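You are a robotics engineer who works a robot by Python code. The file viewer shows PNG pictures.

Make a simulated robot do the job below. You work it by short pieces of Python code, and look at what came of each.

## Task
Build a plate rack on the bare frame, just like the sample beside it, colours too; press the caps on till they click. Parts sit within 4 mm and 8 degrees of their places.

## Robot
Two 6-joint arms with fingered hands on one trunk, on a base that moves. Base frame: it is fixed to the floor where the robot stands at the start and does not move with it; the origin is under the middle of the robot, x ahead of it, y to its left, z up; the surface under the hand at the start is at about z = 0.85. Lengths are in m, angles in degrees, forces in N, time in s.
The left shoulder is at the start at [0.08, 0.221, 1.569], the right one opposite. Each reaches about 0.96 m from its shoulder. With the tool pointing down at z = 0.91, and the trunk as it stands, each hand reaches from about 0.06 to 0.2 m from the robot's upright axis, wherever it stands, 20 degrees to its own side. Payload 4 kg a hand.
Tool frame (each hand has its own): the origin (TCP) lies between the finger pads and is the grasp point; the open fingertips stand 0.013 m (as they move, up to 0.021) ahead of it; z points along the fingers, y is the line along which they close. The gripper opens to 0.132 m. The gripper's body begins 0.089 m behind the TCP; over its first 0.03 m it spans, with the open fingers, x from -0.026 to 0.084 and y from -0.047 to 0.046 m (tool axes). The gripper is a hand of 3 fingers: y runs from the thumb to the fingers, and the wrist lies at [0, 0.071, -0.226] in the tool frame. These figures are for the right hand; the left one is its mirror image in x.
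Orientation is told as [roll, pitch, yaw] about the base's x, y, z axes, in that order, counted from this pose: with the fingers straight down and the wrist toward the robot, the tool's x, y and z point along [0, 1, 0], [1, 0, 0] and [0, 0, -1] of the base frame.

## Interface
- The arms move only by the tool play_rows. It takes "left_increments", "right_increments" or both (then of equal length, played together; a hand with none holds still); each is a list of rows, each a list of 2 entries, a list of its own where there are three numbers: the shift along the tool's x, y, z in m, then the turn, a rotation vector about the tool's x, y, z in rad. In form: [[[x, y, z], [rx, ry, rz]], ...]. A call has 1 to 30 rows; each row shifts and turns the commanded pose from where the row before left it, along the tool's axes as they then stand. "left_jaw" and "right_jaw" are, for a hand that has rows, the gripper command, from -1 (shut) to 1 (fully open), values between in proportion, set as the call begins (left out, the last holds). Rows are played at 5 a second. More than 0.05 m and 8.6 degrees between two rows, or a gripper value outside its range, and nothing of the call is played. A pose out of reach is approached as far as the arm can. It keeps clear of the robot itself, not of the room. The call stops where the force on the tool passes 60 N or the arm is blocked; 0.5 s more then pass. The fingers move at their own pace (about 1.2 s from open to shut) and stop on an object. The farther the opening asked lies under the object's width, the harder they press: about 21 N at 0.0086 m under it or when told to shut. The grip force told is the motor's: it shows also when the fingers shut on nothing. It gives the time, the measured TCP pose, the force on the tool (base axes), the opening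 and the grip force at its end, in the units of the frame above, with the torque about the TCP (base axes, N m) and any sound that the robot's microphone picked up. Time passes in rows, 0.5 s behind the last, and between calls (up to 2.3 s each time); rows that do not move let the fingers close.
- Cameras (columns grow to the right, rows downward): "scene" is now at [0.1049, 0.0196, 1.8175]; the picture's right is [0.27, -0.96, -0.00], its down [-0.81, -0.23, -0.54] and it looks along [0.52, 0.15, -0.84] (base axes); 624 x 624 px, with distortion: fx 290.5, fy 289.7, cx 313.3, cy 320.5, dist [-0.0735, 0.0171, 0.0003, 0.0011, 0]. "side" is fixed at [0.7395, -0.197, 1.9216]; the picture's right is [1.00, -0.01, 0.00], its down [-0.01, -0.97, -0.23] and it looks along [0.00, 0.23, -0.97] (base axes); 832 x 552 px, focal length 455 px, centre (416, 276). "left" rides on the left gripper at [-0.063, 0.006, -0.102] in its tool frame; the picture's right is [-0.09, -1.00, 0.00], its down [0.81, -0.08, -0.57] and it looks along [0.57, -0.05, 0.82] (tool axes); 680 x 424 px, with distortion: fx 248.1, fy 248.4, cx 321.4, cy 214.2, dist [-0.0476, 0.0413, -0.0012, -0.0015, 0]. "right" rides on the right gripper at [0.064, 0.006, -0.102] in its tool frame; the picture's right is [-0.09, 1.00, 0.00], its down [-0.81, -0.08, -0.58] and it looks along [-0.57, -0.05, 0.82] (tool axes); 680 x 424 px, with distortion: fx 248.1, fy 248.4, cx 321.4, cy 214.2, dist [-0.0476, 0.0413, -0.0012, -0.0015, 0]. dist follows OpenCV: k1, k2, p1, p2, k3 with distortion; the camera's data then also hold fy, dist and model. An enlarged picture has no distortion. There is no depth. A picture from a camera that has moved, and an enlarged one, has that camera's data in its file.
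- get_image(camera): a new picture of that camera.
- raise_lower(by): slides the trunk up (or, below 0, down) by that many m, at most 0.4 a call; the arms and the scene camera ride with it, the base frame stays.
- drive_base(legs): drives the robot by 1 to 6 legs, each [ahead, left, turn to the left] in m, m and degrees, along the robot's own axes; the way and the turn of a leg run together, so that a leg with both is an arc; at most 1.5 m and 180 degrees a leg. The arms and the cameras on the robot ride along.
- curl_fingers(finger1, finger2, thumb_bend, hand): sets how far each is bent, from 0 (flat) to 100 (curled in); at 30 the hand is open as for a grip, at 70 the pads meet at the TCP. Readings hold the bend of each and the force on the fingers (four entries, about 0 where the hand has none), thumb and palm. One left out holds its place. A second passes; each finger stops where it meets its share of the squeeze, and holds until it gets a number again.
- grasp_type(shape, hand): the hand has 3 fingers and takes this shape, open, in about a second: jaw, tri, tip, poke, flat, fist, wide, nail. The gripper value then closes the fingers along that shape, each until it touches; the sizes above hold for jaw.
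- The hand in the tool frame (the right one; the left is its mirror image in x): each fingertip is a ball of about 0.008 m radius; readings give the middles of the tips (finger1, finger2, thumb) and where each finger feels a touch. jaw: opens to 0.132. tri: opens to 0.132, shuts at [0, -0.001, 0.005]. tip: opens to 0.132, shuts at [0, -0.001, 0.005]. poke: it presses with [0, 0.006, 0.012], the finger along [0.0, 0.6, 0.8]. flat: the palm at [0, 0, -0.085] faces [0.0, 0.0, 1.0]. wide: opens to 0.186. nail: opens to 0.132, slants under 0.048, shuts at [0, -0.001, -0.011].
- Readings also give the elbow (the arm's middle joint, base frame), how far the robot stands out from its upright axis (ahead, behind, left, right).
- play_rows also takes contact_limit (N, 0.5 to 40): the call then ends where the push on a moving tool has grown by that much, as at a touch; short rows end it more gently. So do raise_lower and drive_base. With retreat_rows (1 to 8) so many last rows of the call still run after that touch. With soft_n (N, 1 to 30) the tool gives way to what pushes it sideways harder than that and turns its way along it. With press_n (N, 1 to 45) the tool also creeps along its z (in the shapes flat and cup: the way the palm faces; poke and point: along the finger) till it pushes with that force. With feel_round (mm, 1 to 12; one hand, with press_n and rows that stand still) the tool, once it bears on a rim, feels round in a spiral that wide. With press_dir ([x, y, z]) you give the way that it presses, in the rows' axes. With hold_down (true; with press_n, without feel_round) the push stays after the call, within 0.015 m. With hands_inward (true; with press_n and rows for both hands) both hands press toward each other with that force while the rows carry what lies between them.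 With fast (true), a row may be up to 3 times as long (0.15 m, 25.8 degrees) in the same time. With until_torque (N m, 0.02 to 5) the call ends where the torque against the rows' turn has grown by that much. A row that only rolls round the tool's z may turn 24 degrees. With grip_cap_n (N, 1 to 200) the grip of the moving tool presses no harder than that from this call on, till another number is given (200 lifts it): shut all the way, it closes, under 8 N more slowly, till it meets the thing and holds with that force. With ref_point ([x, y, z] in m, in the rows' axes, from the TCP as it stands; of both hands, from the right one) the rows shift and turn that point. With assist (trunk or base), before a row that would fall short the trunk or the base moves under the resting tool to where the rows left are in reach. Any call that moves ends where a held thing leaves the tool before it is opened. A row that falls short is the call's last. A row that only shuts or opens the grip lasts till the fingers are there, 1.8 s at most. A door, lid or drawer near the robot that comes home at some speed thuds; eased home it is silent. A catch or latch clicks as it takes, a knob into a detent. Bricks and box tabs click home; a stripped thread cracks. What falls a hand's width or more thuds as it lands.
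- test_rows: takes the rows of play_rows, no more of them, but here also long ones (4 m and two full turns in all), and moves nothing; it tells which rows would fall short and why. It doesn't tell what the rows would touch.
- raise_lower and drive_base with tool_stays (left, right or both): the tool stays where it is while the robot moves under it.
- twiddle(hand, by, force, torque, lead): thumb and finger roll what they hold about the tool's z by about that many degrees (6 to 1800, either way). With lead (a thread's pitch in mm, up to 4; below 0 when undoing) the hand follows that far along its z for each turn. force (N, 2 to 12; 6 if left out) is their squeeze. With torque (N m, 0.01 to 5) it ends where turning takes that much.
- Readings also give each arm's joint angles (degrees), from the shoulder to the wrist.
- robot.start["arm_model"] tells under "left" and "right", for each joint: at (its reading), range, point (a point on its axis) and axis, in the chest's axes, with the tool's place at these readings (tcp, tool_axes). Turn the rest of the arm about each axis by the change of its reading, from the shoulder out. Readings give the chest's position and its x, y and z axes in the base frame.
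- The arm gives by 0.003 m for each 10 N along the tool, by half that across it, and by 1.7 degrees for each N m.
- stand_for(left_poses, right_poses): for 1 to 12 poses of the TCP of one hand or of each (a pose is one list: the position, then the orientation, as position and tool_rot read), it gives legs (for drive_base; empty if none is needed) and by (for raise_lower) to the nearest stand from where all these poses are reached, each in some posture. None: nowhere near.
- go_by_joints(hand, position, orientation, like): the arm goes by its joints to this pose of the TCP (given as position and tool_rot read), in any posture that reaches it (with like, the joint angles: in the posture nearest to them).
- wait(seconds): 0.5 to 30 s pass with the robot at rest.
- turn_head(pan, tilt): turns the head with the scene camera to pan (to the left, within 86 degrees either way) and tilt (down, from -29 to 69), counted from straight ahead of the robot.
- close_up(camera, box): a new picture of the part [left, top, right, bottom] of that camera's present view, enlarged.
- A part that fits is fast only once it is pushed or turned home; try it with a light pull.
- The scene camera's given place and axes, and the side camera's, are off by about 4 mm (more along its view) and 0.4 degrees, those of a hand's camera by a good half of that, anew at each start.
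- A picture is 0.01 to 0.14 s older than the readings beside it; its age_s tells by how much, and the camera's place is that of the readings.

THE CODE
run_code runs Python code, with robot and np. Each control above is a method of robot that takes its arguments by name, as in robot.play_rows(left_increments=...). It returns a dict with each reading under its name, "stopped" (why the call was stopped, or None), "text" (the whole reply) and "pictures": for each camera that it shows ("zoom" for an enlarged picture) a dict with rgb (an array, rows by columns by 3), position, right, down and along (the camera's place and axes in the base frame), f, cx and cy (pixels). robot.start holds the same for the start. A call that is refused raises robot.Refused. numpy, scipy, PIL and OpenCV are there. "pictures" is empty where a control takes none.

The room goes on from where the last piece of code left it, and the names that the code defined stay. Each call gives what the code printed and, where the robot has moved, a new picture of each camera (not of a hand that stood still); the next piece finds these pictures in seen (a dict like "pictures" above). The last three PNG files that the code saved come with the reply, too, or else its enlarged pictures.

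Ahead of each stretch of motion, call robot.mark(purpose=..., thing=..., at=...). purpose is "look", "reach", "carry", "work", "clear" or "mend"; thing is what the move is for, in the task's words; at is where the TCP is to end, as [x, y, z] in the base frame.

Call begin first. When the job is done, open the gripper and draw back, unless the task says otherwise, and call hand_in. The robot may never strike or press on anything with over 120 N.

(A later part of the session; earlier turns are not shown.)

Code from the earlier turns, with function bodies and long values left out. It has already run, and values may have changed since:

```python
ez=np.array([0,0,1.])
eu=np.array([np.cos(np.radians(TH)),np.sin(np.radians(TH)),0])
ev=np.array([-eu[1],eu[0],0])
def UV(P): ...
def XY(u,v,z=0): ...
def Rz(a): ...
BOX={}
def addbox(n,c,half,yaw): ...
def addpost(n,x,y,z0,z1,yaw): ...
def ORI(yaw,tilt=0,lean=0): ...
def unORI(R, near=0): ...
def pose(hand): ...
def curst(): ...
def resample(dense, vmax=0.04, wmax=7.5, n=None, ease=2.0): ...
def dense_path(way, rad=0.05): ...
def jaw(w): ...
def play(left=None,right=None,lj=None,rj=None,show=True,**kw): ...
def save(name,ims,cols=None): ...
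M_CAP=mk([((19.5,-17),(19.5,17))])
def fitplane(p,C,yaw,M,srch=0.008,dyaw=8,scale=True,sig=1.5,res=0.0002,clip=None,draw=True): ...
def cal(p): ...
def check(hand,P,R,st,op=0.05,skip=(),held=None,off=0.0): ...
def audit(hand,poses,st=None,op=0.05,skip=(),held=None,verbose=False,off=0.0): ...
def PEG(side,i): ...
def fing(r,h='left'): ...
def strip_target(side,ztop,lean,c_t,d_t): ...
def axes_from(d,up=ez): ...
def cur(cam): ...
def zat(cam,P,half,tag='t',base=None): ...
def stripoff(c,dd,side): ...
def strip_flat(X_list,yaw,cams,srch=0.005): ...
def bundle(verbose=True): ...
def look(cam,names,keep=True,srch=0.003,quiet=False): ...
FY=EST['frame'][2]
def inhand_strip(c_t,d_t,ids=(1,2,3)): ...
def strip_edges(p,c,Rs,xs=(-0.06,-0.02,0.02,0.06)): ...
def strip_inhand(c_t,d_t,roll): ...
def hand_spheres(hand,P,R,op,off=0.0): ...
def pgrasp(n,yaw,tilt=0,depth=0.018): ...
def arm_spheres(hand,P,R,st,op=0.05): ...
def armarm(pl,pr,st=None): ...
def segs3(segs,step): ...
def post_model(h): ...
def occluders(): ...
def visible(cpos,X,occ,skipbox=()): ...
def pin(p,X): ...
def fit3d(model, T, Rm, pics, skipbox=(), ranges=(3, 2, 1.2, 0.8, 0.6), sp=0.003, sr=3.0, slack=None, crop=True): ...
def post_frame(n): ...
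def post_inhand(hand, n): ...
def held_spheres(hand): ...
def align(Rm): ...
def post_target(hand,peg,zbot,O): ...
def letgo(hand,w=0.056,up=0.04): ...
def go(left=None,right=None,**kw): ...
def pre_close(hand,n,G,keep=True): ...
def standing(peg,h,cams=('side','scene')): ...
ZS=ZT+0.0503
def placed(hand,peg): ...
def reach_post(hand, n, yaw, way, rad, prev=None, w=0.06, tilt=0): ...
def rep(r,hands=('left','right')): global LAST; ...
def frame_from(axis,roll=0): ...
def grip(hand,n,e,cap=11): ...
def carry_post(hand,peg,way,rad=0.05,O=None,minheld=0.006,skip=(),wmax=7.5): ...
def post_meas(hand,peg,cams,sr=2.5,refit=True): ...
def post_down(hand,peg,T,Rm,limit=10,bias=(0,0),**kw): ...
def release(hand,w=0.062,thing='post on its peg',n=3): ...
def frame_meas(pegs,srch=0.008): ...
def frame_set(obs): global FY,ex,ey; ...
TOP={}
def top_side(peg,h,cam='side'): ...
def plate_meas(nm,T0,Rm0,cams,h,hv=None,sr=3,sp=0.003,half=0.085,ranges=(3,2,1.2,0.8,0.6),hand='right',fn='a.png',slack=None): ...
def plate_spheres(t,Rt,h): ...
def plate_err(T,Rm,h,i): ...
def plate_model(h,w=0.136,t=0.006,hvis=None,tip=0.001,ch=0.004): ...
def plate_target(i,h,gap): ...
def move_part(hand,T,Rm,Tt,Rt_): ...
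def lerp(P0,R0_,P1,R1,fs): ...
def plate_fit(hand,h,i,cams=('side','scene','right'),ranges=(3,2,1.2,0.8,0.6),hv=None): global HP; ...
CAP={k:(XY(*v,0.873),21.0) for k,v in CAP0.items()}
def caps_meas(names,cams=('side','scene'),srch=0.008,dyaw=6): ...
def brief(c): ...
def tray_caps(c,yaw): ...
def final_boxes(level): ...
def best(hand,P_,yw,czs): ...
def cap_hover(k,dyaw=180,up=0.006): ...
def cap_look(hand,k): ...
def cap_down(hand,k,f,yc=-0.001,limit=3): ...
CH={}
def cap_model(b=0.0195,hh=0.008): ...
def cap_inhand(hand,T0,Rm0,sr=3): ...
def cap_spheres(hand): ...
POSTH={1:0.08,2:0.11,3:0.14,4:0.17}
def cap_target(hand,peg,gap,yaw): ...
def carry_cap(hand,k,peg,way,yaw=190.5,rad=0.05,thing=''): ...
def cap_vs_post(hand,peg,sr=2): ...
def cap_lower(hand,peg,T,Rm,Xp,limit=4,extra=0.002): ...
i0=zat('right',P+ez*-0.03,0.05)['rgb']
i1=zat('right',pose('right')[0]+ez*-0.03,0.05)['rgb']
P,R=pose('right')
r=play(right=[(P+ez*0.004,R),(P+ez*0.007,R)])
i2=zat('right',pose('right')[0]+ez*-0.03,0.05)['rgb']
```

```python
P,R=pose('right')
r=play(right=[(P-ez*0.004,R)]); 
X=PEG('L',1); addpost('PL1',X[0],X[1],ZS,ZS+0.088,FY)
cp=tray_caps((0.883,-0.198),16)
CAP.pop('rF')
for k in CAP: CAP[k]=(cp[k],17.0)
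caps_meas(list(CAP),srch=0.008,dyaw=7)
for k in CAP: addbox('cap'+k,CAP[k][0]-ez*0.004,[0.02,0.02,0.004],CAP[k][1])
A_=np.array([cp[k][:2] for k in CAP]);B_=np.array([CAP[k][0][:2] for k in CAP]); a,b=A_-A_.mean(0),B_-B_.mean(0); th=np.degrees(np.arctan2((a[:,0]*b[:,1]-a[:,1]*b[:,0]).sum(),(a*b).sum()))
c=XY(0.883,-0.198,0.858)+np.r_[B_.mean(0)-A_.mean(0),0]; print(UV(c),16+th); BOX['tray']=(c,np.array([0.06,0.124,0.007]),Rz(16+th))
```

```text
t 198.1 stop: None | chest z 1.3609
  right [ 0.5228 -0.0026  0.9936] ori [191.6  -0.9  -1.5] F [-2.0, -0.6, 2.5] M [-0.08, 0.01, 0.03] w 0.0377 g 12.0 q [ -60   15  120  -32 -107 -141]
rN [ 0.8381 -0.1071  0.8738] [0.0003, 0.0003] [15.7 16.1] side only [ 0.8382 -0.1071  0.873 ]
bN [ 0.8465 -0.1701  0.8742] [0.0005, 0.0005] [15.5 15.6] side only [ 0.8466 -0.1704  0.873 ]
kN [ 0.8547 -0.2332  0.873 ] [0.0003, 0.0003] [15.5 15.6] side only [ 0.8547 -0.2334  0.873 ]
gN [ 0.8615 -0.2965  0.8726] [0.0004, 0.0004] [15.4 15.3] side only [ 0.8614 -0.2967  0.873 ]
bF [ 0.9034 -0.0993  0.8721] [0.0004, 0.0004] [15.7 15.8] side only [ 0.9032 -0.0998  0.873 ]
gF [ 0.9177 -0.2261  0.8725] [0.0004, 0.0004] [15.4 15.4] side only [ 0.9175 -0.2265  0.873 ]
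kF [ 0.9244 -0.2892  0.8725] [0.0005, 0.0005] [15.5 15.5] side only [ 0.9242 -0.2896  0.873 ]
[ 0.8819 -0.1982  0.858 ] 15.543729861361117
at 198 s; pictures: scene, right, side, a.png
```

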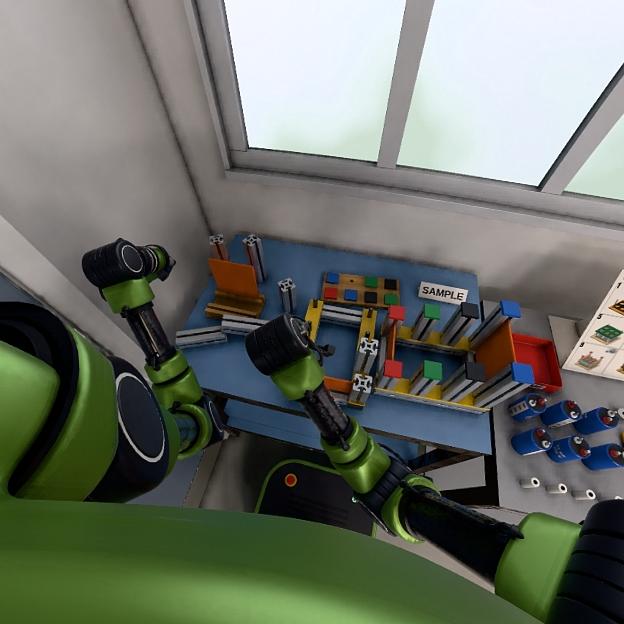

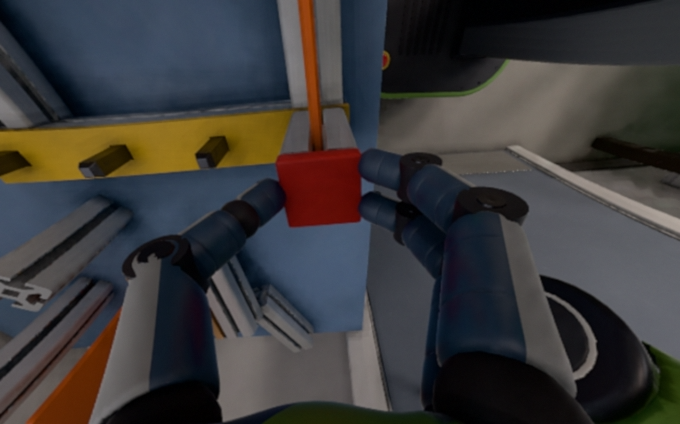

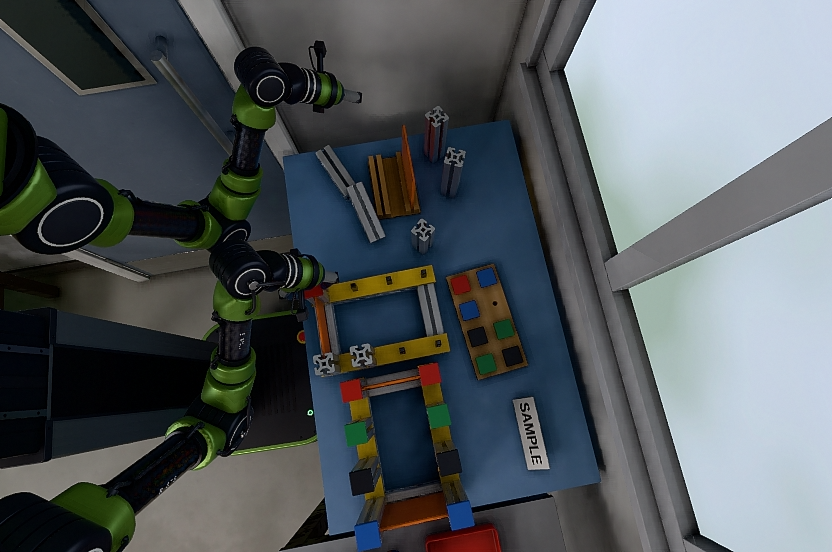

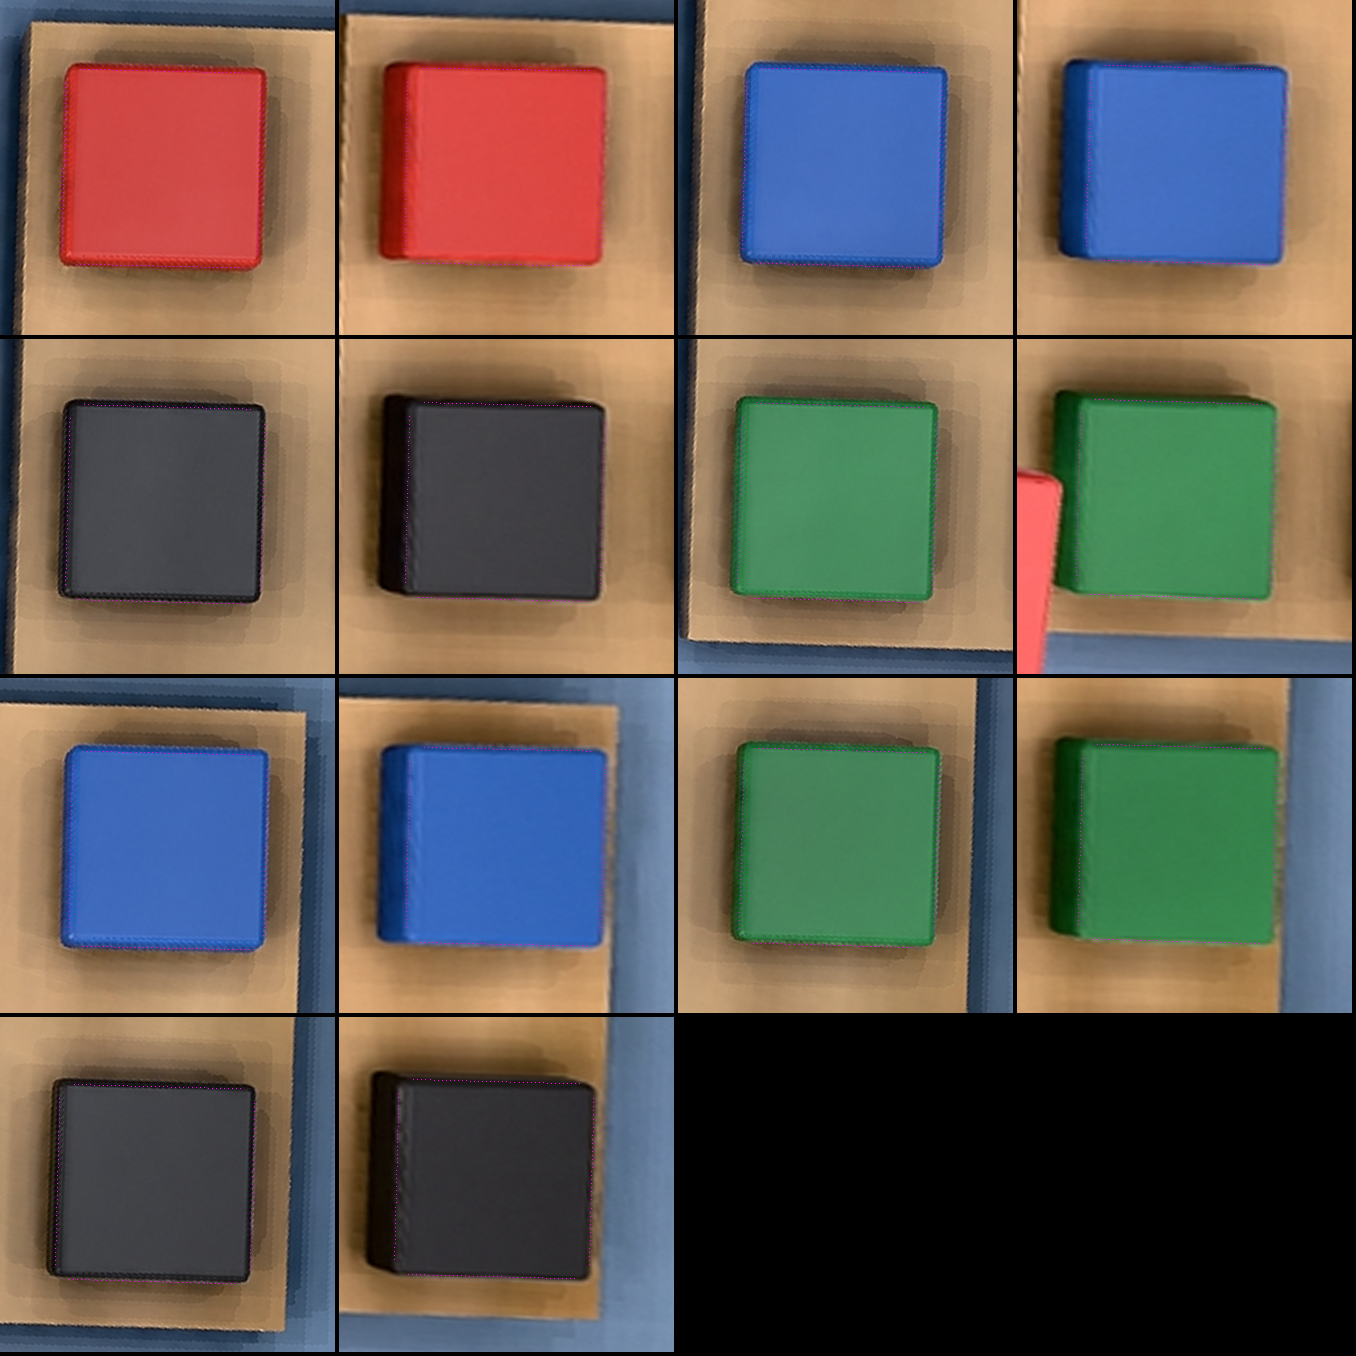

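```python
def reach_cap(hand,k,way,yaw=None,thing='',skip=(),rad=0.05,w=0.047,near=180):
    P,R=pose(hand); o0=tuple(unORI(R,near)); Ph,oh=cap_hover(k)
    if yaw is not None: oh=(yaw,0,-1.5)
    pl=[(P,R),(P+ez*0.002,R)]+resample(dense_path([(P+ez*0.002,o0)]+[(np.array(a),tuple(b)) for a,b in way(P,Ph,o0,oh)]+[(Ph,oh)],rad),0.04,7.5,None,2.5)
    o=audit(hand,pl[3:],op=w,skip=skip); c=check(hand,Ph-ez*0.0145,ORI(*oh),curst(),w,skip=('tray','cap'+k)); print('  at grip',c)
    d=armarm([pose('left')],pl) if hand=='right' else armarm(pl,[pose('right')]); print('  armarm',d)
    if o['bad'] or o['hand'][0]<0.002 or o['arm'][0]<0.008 or d<0.02 or not c['ok'] or c['arm'][0]<0.005 or c['hand'][0]<0.001: print('NOT PLAYED'); raise SystemExit
    robot.mark(purpose='reach',thing=thing+' cap',at=(Ph-ez*0.014).tolist())
    r=go(**{hand:pl,hand[0]+'j':jaw(w)}); fing(r,hand); return cap_look(hand,k)
def cap_down(hand,k,f,yc=-0.001,limit=3,yaw=None):
    P,R=pose(hand); t=R.T@(f['X']-P); d=R@np.array([t[0],t[1]-yc,0]); d[2]=0
    R1=ORI(yaw if yaw is not None else f['yaw']+90*np.round((unORI(R,180)[0]-f['yaw'])/90),0,-1.5); zt=t[2]+0.008-0.0125
    r=play(**{hand:[(P+d-ez*s,R1) for s in (0.002,0.006,0.010,zt-0.001,zt+0.001,zt+0.003)]},contact_limit=limit); fing(r,hand); dn=(P-pose(hand)[0])[2]; print('  down %.1f of %.1f'%(dn*1e3,zt*1e3))
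    if dn<zt-0.003: print('STOPPED HIGH'); raise SystemExit
def cap_grip(hand,k):
    P,R=pose(hand); r=play(**{hand:[(P,R)]*3,hand[0]+'j':-1},grip_cap_n=10,press_n=3); fing(r,hand)
    if not 0.036<r[hand+'_grip_width']<0.042: print('ODD GRIP'); raise SystemExit
    X,yw=CAP[k]; p=cal(zat(hand,X,0.04)); f=fitplane(p,X,yw,M_CAP,srch=0.005,dyaw=7,scale=False); cap_inhand(hand,f['X'],Rz(f['yaw']),sr=1)
f=reach_cap('right','rN',lambda P,Ph,o0,oh:[(P+ez*0.035,o0),(XY(0.70,-0.095,1.03),oh),(Ph+ez*0.07-eu*0.005,oh)],thing='red')
cap_down('right','rN',f); cap_grip('right','rN')
```

```text
right {'n': 12, 'bad': [], 'spare': 0.053, 'm': (5, 0, [-58, 19, 120, -32, -110, -145]), 'arm': (0.043, 'PR1', 5), 'hand': (0.009, 'caprN', 11)}
  at grip {'ok': True, 'spare': 0.047, 'm': 19, 'q': [-32, 42, 54, -17, -61, -153], 'arm': (0.05, 'PR2'), 'hand': (0.004, 'capbF')}
  armarm 0.101
t 202.8 stop: None | chest z 1.3596
  right [0.8447 0.023  0.8906] ori [195.6  -0.1  -1.5] F [0.4, -0.1, 0.7] M [-0.01, -0.03, -0.02] w 0.047 g 0.0 q [ -32   41   58  -16  -64 -153]
  bend [56.0, 56.0, 56.0] ff [0.0, 0.1, 0.0, 0.0, 0.0, 0.0] tips [[0.012, 0.0304, 0.0052], [-0.0125, 0.0308, 0.0045], [-0.0004, -0.0319, 0.0039]] touch None
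  cap seen [-1.3  2.1  0. ] s 1.019 yaw 15.3 in tool [-0.0032 -0.      0.0176]
t 204.7 stop: stopped in row 6 (right hand): the force on the tool changed by as much as  | chest z 1.3596
  right [0.8436 0.0267 0.878 ] ori [195.2  -0.1  -1.4] F [-0.7, 0.5, 2.1] M [0.04, -0.06, -0.01] w 0.0463 g 0.1 q [ -33   41   56  -17  -62 -152]
  bend [56.0, 56.0, 56.0] ff [0.0, 0.0, 0.1, 0.0, 1.9, 0.0] tips [[0.012, 0.0304, 0.0052], [-0.0125, 0.0308, 0.0045], [-0.0004, -0.0319, 0.0039]] touch [None, None, [-0.0007, -0.034, 0.014]]
  down 12.6 of 13.1
t 206.5 stop: None | chest z 1.3596
  right [0.8433 0.0261 0.88  ] ori [195.3   0.   -1.5] F [1.0, 0.6, 2.8] M [-0.03, -0.02, -0.01] w 0.0362 g 10.1 q [ -32   41   56  -17  -62 -152]
  bend [59.0, 59.0, 59.0] ff [4.7, 4.2, 0.1, 0.1, 10.3, 0.1] tips [[0.0118, 0.0258, 0.0051], [-0.012, 0.0262, 0.0046], [0.0007, -0.0256, 0.0042]] touch [[0.0107, 0.0202, 0.0073], [-0.0115, 0.0195, 0.0078], [-0.0003, -0.0206, 0.0061]]
  fit n [89] median mm 0.02 shifts [[-0.0, -0.0, 0.0]]
  cap in tool [0.0025 0.002  0.0062] tilt [ 0.1 -0. ] yaw 15.5
at 207 s; pictures: scene, right, side, a.png
```

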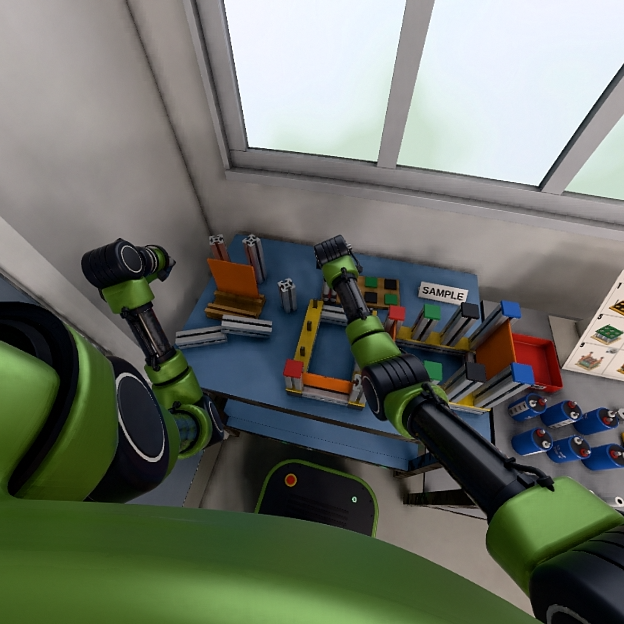

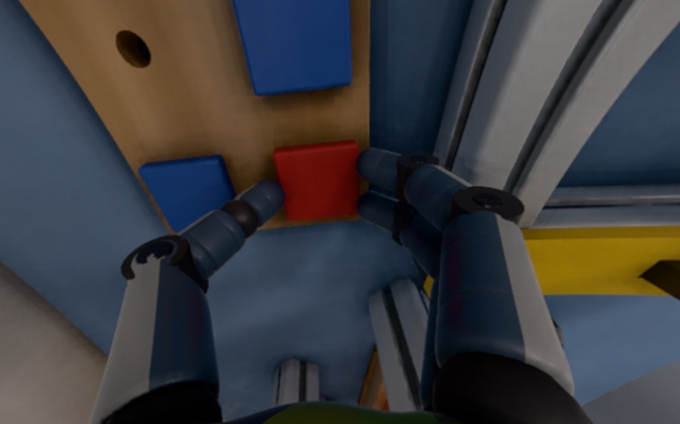

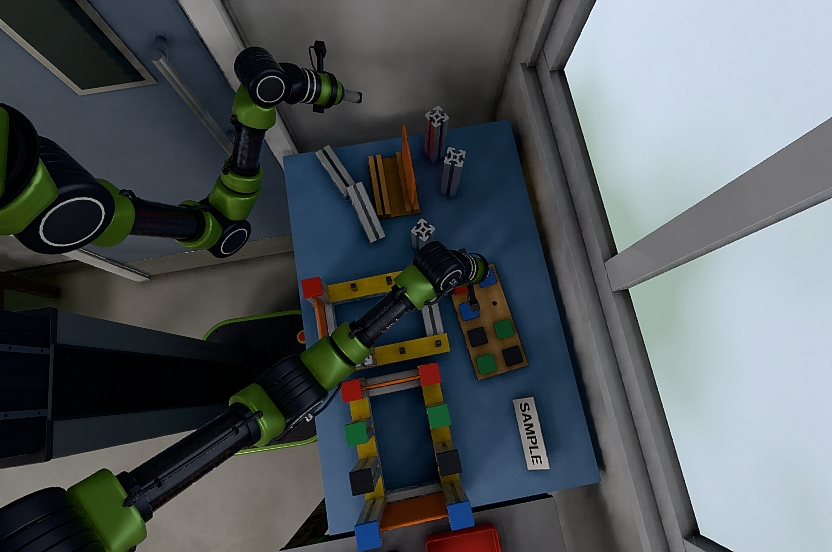

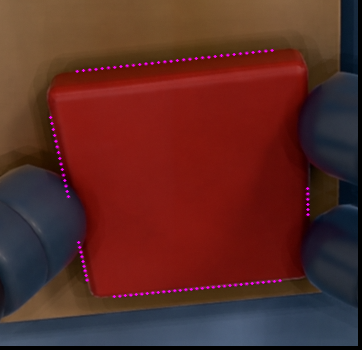

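```python
P,R=pose('right'); robot.mark(purpose='mend',thing='lower grip on the red cap',at=(P-ez*0.002).tolist())
r=play(right=[(P+R[:,0]*0.002,R)]*3,rj=jaw(0.045),press_n=4); fing(r,'right')
f=cap_look('right','rN')
cap_grip('right','rN')
```

```text
t 207.8 stop: None | chest z 1.3606
  right [0.8428 0.0253 0.8785] ori [195.3   0.   -1.4] F [-1.4, 0.6, 4.3] M [0.04, -0.06, 0.01] w 0.0438 g 0.1 q [ -32   41   56  -17  -62 -152]
  bend [56.0, 57.0, 57.0] ff [0.0, 0.1, 0.0, 0.1, 4.3, 0.0] tips [[0.0115, 0.0295, 0.0058], [-0.0127, 0.0302, 0.005], [-0.0007, -0.0285, 0.0035]] touch [None, None, [0.0015, -0.031, 0.0133]]
  cap seen [-3.1  0.6  0. ] s 1.000 yaw 14.7 in tool [0.0005 0.0013 0.0055]
t 208.9 stop: None | chest z 1.3595
  right [0.8431 0.0249 0.8789] ori [195.2   0.   -1.4] F [0.2, 0.0, 1.2] M [0.0, -0.03, 0.01] w 0.0362 g 10.4 q [ -32   41   56  -17  -62 -152]
  bend [60.0, 60.0, 58.0] ff [4.9, 4.8, 0.1, 0.0, 10.6, 0.0] tips [[0.0124, 0.0249, 0.0053], [-0.012, 0.0254, 0.005], [0.0006, -0.027, 0.0022]] touch [[0.011, 0.0196, 0.0063], [-0.0112, 0.0187, 0.0061], [0.0, -0.0209, 0.0062]]
  fit n [91] median mm 0.05 shifts [[-0.0, -0.0, 0.0]]
  cap in tool [0.0005 0.     0.0057] tilt [-0.  -0.1] yaw 15.0
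at 209 s; pictures: scene, side, a.png
```

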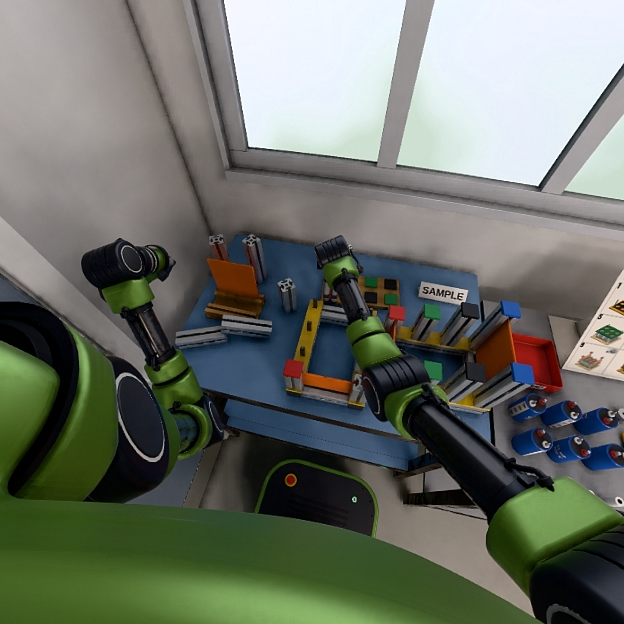

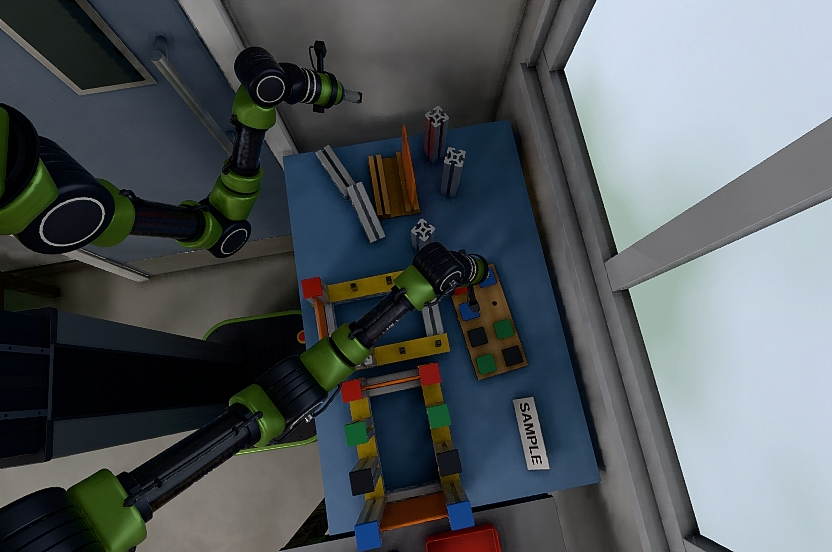

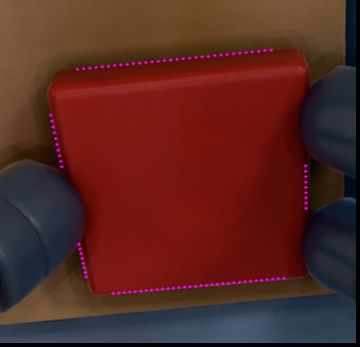

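```python
P,R=pose('right'); robot.mark(purpose='carry',thing='red cap to its post',at=(TOP['R1'][0]+ez*0.012).tolist())
r=play(right=[(P+ez*0.003,R),(P+ez*0.008,R)]); fing(r,'right')
P,R=pose('right'); cap_inhand('right',P+R@CH['right'][0],R@CH['right'][1],sr=5)
```

```text
t 209.8 stop: None | chest z 1.3595
  right [0.8433 0.0244 0.8866] ori [195.2  -0.1  -1.4] F [-0.4, -0.2, -0.2] M [-0.04, 0.0, 0.05] w 0.035 g 9.9 q [ -32   41   57  -17  -63 -153]
  bend [59.0, 60.0, 59.0] ff [4.6, 4.8, 0.0, 0.0, 9.2, 0.1] tips [[0.0125, 0.025, 0.006], [-0.012, 0.0254, 0.005], [-0.0004, -0.0272, 0.0044]] touch [[0.0124, 0.0206, 0.0071], [-0.01, 0.0193, 0.0067], [0.0, -0.0201, 0.0053]]
  fit n [88] median mm 0.02 shifts [[0.0, 0.0, -0.0]]
  cap in tool [ 0.0002 -0.0002  0.0058] tilt [-1.3  0.8] yaw 14.5
at 210 s; pictures: scene, right, side, a.png
```

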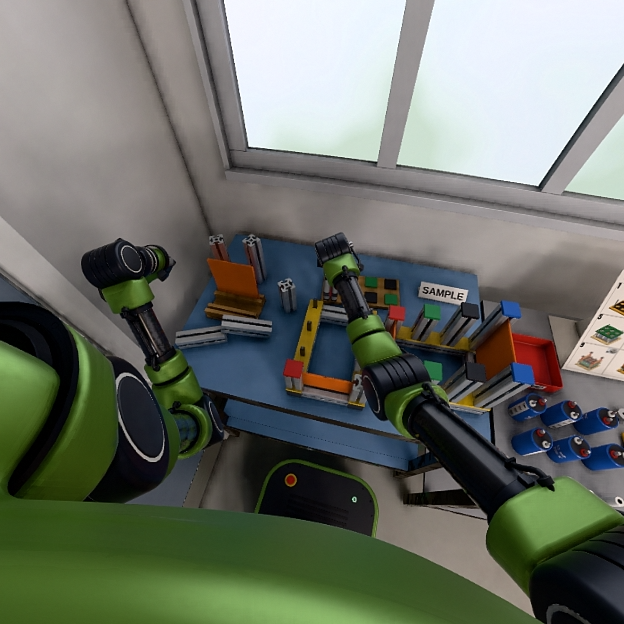

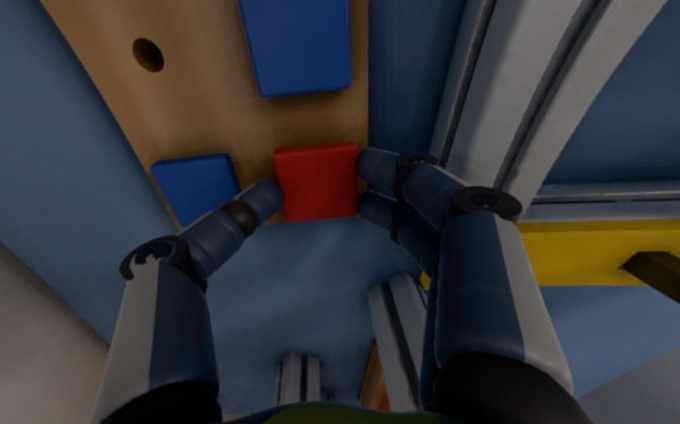

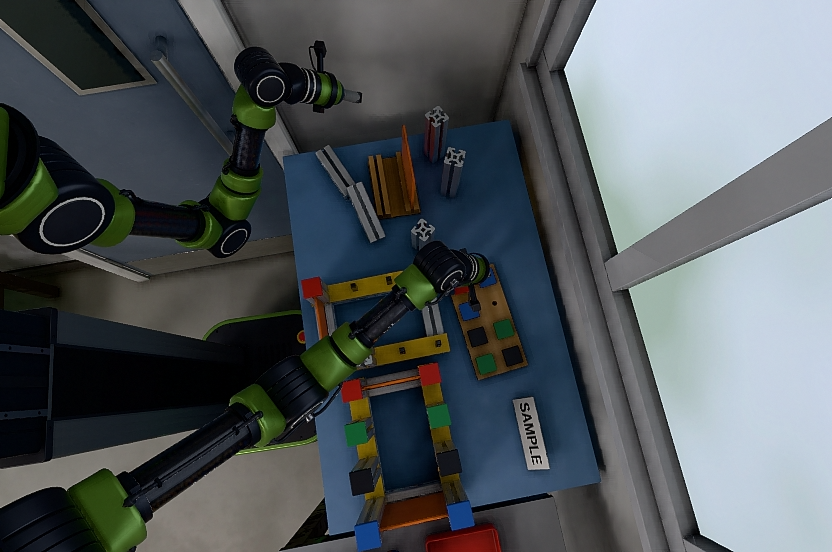

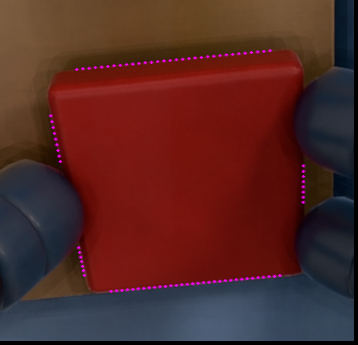

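```python
def carry_cap(hand,k,peg,way,yaw=190.5,rad=0.05,thing='',pre=(0.004,0.012),gap=0.019):
    BOX.pop('cap'+k,None); Ph,Rh=cap_target(hand,peg,gap,yaw); oh=unORI(Rh,yaw); P,R=pose(hand); o0=unORI(R,yaw)
    pl=[(P+ez*d,R) for d in pre]+resample(dense_path([(P+ez*pre[-1],tuple(o0))]+[(np.array(a),tuple(b)) for a,b in way(P,Ph,o0,oh)]+[(Ph+ez*0.008,tuple(oh)),(Ph,tuple(oh))],rad),0.04,7.5,None,2.5)
    o=audit(hand,pl[len(pre)+1:],op=0.038,held=cap_spheres(hand)); d=armarm([pose('left')],pl) if hand=='right' else armarm(pl,[pose('right')]); print('  armarm',d)
    if o['bad'] or o['hand'][0]<0.004 or o['arm'][0]<0.008 or o['held'][0]<0.003 or d<0.02: print('NOT PLAYED'); raise SystemExit
    robot.mark(purpose='carry',thing=thing+' cap to its post',at=(Ph-ez*gap).tolist())
    r=go(**{hand:pl}); fing(r,hand); return cap_vs_post(hand,peg)
T,Rm,Xp=carry_cap('right','rN','R1',lambda P,Ph,o0,oh:[(P+ez*0.10-eu*0.005,o0),(XY(0.68,-0.125,1.028),oh),(XY(0.525,-0.165,1.028),oh),(Ph+ez*0.012+ev*0.01,oh)],thing='red',pre=(0.008,))
```

```text
right {'n': 14, 'bad': [], 'spare': 0.067, 'm': (2, 10, [-48, 10, 135, -27, -113, -153]), 'arm': (0.04, 'PR1', 4), 'hand': (0.02, 'PR2', 13), 'held': (0.007, 'PR1', 13)}
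  armarm 0.182
t 213.5 stop: None | chest z 1.3612
  right [ 0.5503 -0.1587  1.0154] ori [191.7  -1.2  -2.6] F [-0.8, 0.0, -0.8] M [0.02, -0.03, -0.01] w 0.035 g 9.9 q [ -41    3  142  -22 -111 -157]
  bend [59.0, 60.0, 59.0] ff [4.4, 4.5, 0.1, 0.0, 8.7, 0.0] tips [[0.0125, 0.025, 0.006], [-0.012, 0.0254, 0.005], [0.0001, -0.0255, 0.0042]] touch [[0.0125, 0.0201, 0.0067], [-0.0113, 0.0193, 0.0071], [-0.0003, -0.0205, 0.0055]]
  fit n [90] median mm 0.03 shifts [[-0.0, -0.0, 0.0]]
  fit n [169] median mm 0.08 shifts [[-0.0, 0.0, 0.0]]
  post seen [-1.2  0.   0.5] | stub off along/across [ 0.86 -0.93] gap 19.2 rot [-0.1  0.3  0.5] in tool [0.0009 0.0003 0.0058]
at 214 s; pictures: scene, right, side, a.png
```

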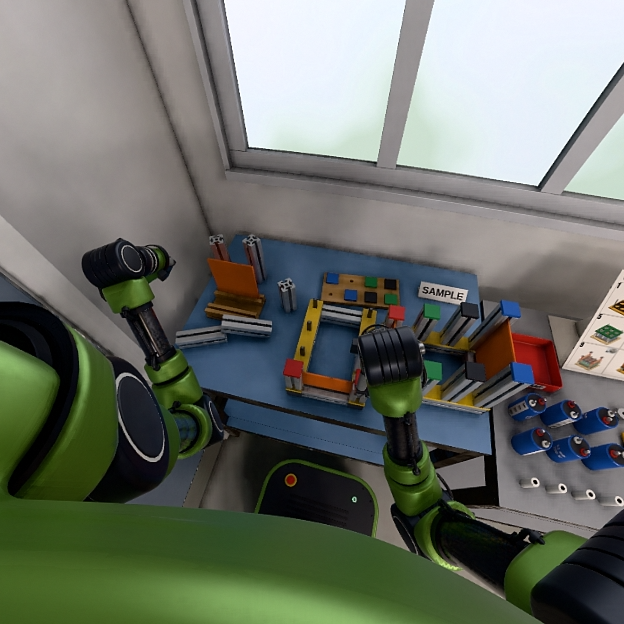

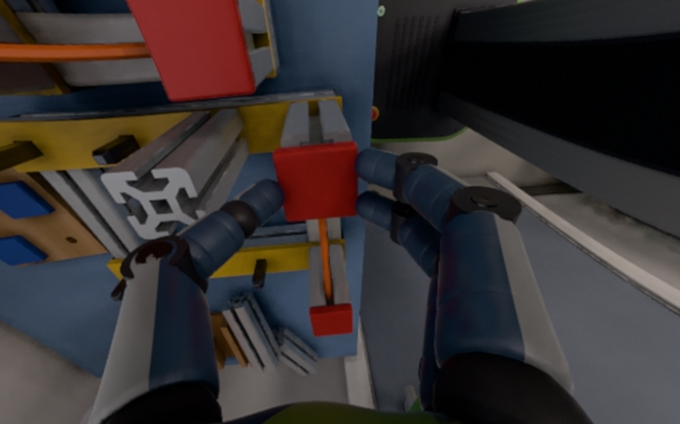

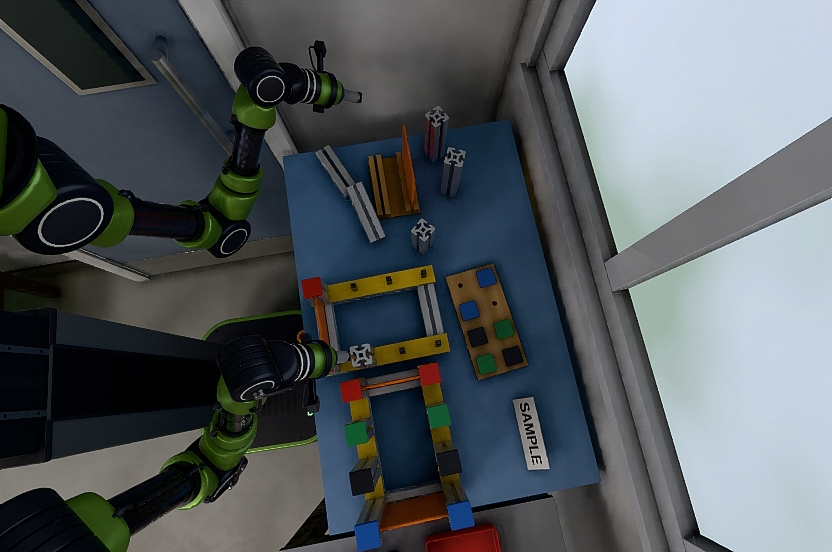

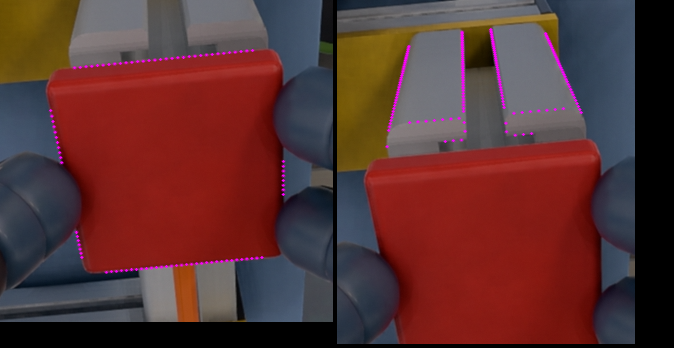

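```python
def cap_seat(hand,peg,T,Rm,Xp,thing):
    P0=pose(hand)[0]; gap=T[2]-0.008-Xp[2]
    r=cap_lower(hand,peg,T,Rm,Xp,limit=5,extra=0.0); P,R=pose(hand)
    if (P0-P)[2]<gap-0.0055: print('STOPPED HIGH'); raise SystemExit
    robot.mark(purpose='work',thing='press the %s cap till it clicks'%thing,at=(P-ez*0.003).tolist())
    h0=r.get('heard')
    r=play(**{hand:[(P,R)]*4},grip_cap_n=200,press_n=16); fing(r,hand)
    if not (r.get('heard') or h0): print('NO CLICK'); raise SystemExit
    P,R=pose(hand); i0=zat(hand,P-ez*0.02,0.045)['rgb']; Fz=r[hand+'_ft_force'][2]; up=Fz/1900+0.0035
    robot.mark(purpose='work',thing='light pull on the %s cap'%thing,at=(P+ez*0.005).tolist())
    r=play(**{hand:[(P+ez*up*0.55,R),(P+ez*up,R)]},grip_cap_n=12); P,R=pose(hand); i1=zat(hand,P-ez*0.02,0.045)['rgb']; save('b.png',[i0,i1])
    r=play(**{hand:[(P-ez*0.004,R)]})
    X=PEG(peg[0],int(peg[1])); addpost('P'+peg,X[0],X[1],ZS,ZS+POSTH[int(peg[1])]+0.008,FY)
cap_seat('right','R1',T,Rm,Xp,'red')
```

```text
t 215.5 stop: None | chest z 1.3613
  right [ 0.5498 -0.1576  0.9972] ori [191.1  -1.2  -2.4] F [-0.5, 1.5, 1.7] M [-0.01, -0.02, -0.02] w 0.0356 g 10.6 q [ -42    0  141  -22 -107 -155]
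  bend [60.0, 60.0, 59.0] ff [5.5, 4.9, 0.1, 0.0, 10.1, 0.1] tips [[0.0116, 0.0246, 0.0055], [-0.012, 0.0254, 0.005], [0.0001, -0.0266, 0.004]] touch [[0.0121, 0.0192, 0.0073], [-0.0111, 0.019, 0.0074], [0.0, -0.0206, 0.0059]]
  down 18.2 of 19.2
t 216.6 stop: None | chest z 1.3609
  right [ 0.549  -0.1585  0.9947] ori [191.1  -1.3  -2. ] F [1.4, 0.4, 14.1] M [0.01, -0.05, -0.03] w 0.0352 g 21.1 q [ -42   -1  141  -22 -107 -154]
  extra {'heard': 'snap'}
  bend [60.0, 60.0, 59.0] ff [11.5, 11.3, 0.0, 0.1, 24.2, 0.0] tips [[0.0116, 0.0246, 0.0055], [-0.0121, 0.0234, 0.0052], [0.0005, -0.0266, 0.0028]] touch [[0.0113, 0.02, 0.0066], [-0.0103, 0.019, 0.0063], [-0.0002, -0.0204, 0.004]]
t 217.6 stop: None | chest z 1.3607
  right [ 0.55   -0.1604  1.0008] ori [191.1  -1.   -2.3] F [-1.4, 1.7, 1.7] M [-0.05, 0.04, 0.02] w 0.0294 g 12.5 q [ -42    0  141  -23 -108 -155]
t 218.2 stop: None | chest z 1.3601
  right [ 0.5503 -0.16    1.0007] ori [191.1  -1.2  -2. ] F [0.3, -1.3, 10.2] M [-0.02, 0.02, 0.0] w 0.0291 g 12.1 q [ -42    0  141  -23 -108 -155]
at 218 s; pictures: scene, right, side, b.png
```

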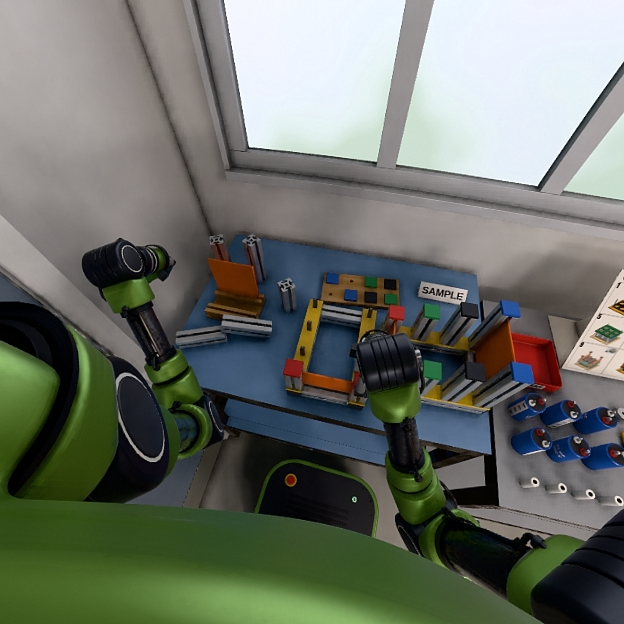

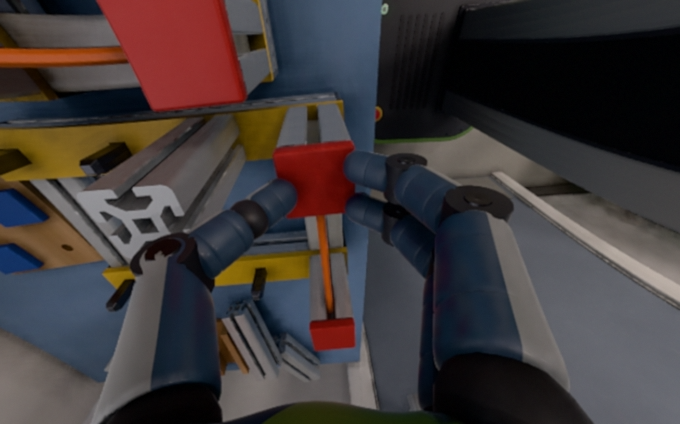

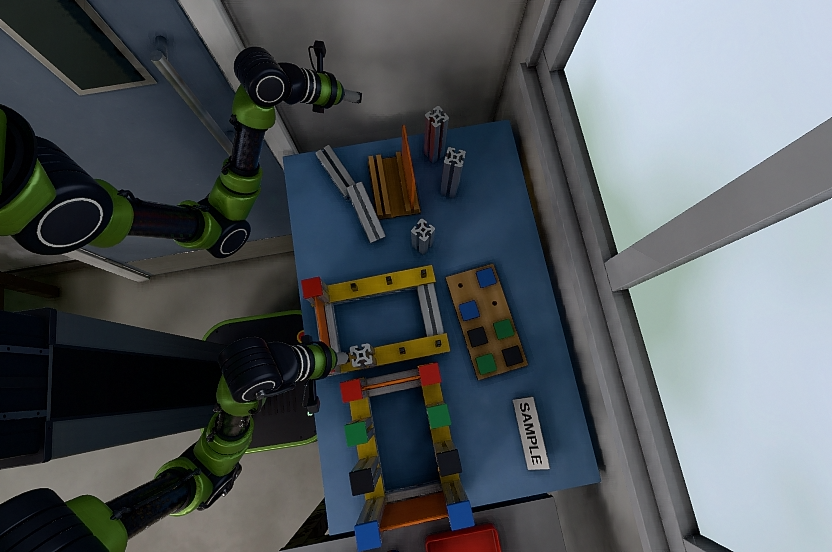

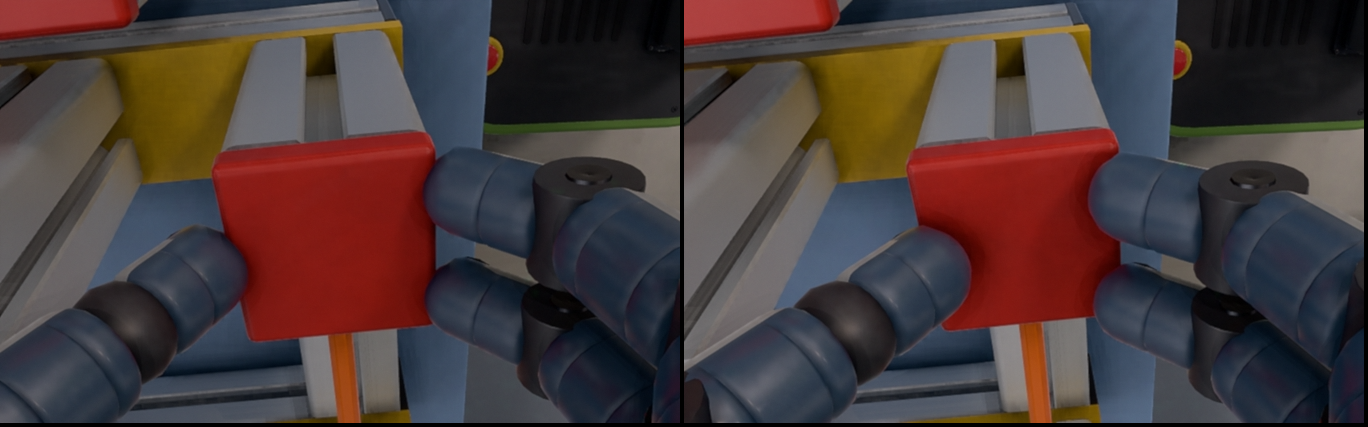

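```python
def reach_cap(hand,k,way,yaw=None,thing='',skip=(),rad=0.05,w=0.047,near=180,pre=(0.0,0.002),lean=-0.5):
    P,R=pose(hand); o0=tuple(unORI(R,near)); Ph,oh=cap_hover(k); oh=(oh[0] if yaw is None else yaw,0,lean)
    pl=[(P+ez*d,R) for d in pre]+resample(dense_path([(P+ez*pre[-1],o0)]+[(np.array(a),tuple(b)) for a,b in way(P,Ph,o0,oh)]+[(Ph,oh)],rad),0.04,7.5,None,2.5)
    o=audit(hand,pl[len(pre)+1:],op=w,skip=skip); c=check(hand,Ph-ez*0.0145,ORI(*oh),curst(),w,skip=('tray','cap'+k)); print('  at grip',c)
    d=armarm([pose('left')],pl) if hand=='right' else armarm(pl,[pose('right')]); print('  armarm',d)
    if o['bad'] or o['hand'][0]<0.002 or o['arm'][0]<0.008 or d<0.02 or not c['ok'] or c['arm'][0]<0.005 or c['hand'][0]<0.001: print('NOT PLAYED'); raise SystemExit
    robot.mark(purpose='reach',thing=thing+' cap',at=(Ph-ez*0.014).tolist())
    r=go(**{hand:pl,hand[0]+'j':jaw(w)}); fing(r,hand); return cap_look(hand,k)
def cap_down(hand,k,f,yc=-0.001,yaw=None,lean=-0.5):
    P,R=pose(hand); t=R.T@(f['X']-P); d=R@np.array([t[0]+0.0008,t[1]-yc,0]); d[2]=0
    R1=ORI(yaw if yaw is not None else f['yaw']+90*np.round((unORI(R,180)[0]-f['yaw'])/90),0,lean); zt=t[2]+0.008-0.0125
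    r=play(**{hand:[(P+d-ez*s,R1) for s in (0.002,0.006,0.010,zt,zt+0.002)]},contact_limit=9); fing(r,hand); dn=(P-pose(hand)[0])[2]; print('  down %.1f of %.1f'%(dn*1e3,zt*1e3))
    if dn<zt-0.003: print('STOPPED HIGH'); raise SystemExit
for yw in (195.4,192,189): print(yw,check('right',CAP['gF'][0]+ez*0.004,ORI(yw),curst(),0.047,skip=('tray','capgF')))
f=reach_cap('right','gF',lambda P,Ph,o0,oh:[(P+ez*0.032,o0),(XY(0.535,-0.175,1.035),o0),(XY(0.70,-0.17,1.04),oh),(Ph+ez*0.08-eu*0.03,oh)],yaw=193,thing='green',pre=(0.007,))
cap_down('right','gF',f,yaw=193.5); cap_grip('right','gF')
```

```text
195.4 {'ok': True, 'spare': 0.03, 'm': 6, 'q': [-20, 46, 45, -9, -53, -166], 'arm': (0.04, 's1'), 'hand': (0.003, 'capkN')}
192 {'ok': True, 'spare': 0.029, 'm': 11, 'q': [-20, 47, 45, -12, -53, -161], 'arm': (0.042, 's1'), 'hand': (0.003, 'capkN')}
189 {'ok': True, 'spare': 0.028, 'm': 15, 'q': [-20, 47, 44, -15, -54, -157], 'arm': (0.044, 's1'), 'hand': (0.002, 'capkN')}
right {'n': 15, 'bad': [], 'spare': 0.033, 'm': (1, 0, [-43, 6, 141, -24, -114, -157]), 'arm': (0.025, 's1', 10), 'hand': (0.009, 'capgF', 14)}
  at grip {'ok': True, 'spare': 0.028, 'm': 10, 'q': [-20, 47, 44, -11, -53, -162], 'arm': (0.044, 's1'), 'hand': (0.003, 'capkN')}
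  armarm 0.193
t 222.2 stop: None | chest z 1.3588
  right [ 0.94   -0.0824  0.8848] ori [192.8   0.2  -0.7] F [-0.5, -0.2, 0.4] M [0.01, 0.01, -0.02] w 0.0471 g 0.0 q [ -20   45   49  -11  -56 -163]
  bend [56.0, 56.0, 56.0] ff [0.1, 0.1, 0.0, 0.0, 0.0, 0.0] tips [[0.012, 0.0323, 0.0051], [-0.0117, 0.0306, 0.005], [-0.0005, -0.0335, 0.0036]] touch None
  cap seen [-2.1  2.3  0. ] s 1.015 yaw 15.4 in tool [-0.003  -0.0002  0.0118]
t 223.4 stop: None | chest z 1.3588
  right [ 0.939  -0.0796  0.8788] ori [193.3   0.2  -0.8] F [0.0, 0.4, 4.0] M [0.01, 0.14, -0.01] w 0.0474 g 0.0 q [ -20   46   47  -11  -55 -163]
  bend [56.0, 56.0, 56.0] ff [0.6, 3.1, 0.1, 0.1, 0.0, 0.0] tips [[0.0115, 0.0309, 0.0052], [-0.0117, 0.0306, 0.005], [-0.0005, -0.0335, 0.0036]] touch [[0.0101, 0.0306, 0.0147], [-0.0125, 0.031, 0.0145], None]
  down 6.0 of 7.3
t 225.0 stop: None | chest z 1.3588
  right [ 0.9392 -0.0801  0.8784] ori [193.3   0.3  -0.8] F [2.1, 0.4, 2.5] M [-0.01, 0.03, 0.0] w 0.0377 g 10.3 q [ -20   46   47  -11  -55 -163]
  bend [60.0, 59.0, 59.0] ff [5.6, 4.5, 0.0, 0.0, 9.7, 0.0] tips [[0.0123, 0.0257, 0.0047], [-0.0113, 0.0261, 0.0047], [-0.0003, -0.0267, 0.0038]] touch [[0.0109, 0.0213, 0.007], [-0.0119, 0.021, 0.0063], [0.0013, -0.0225, 0.006]]
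  fit n [96] median mm 0.03 shifts [[-0.0, -0.0, 0.0]]
  cap in tool [-0.0008  0.0006  0.0046] tilt [-0.   0.1] yaw 15.9
at 225 s; pictures: scene, right, side, a.png
```

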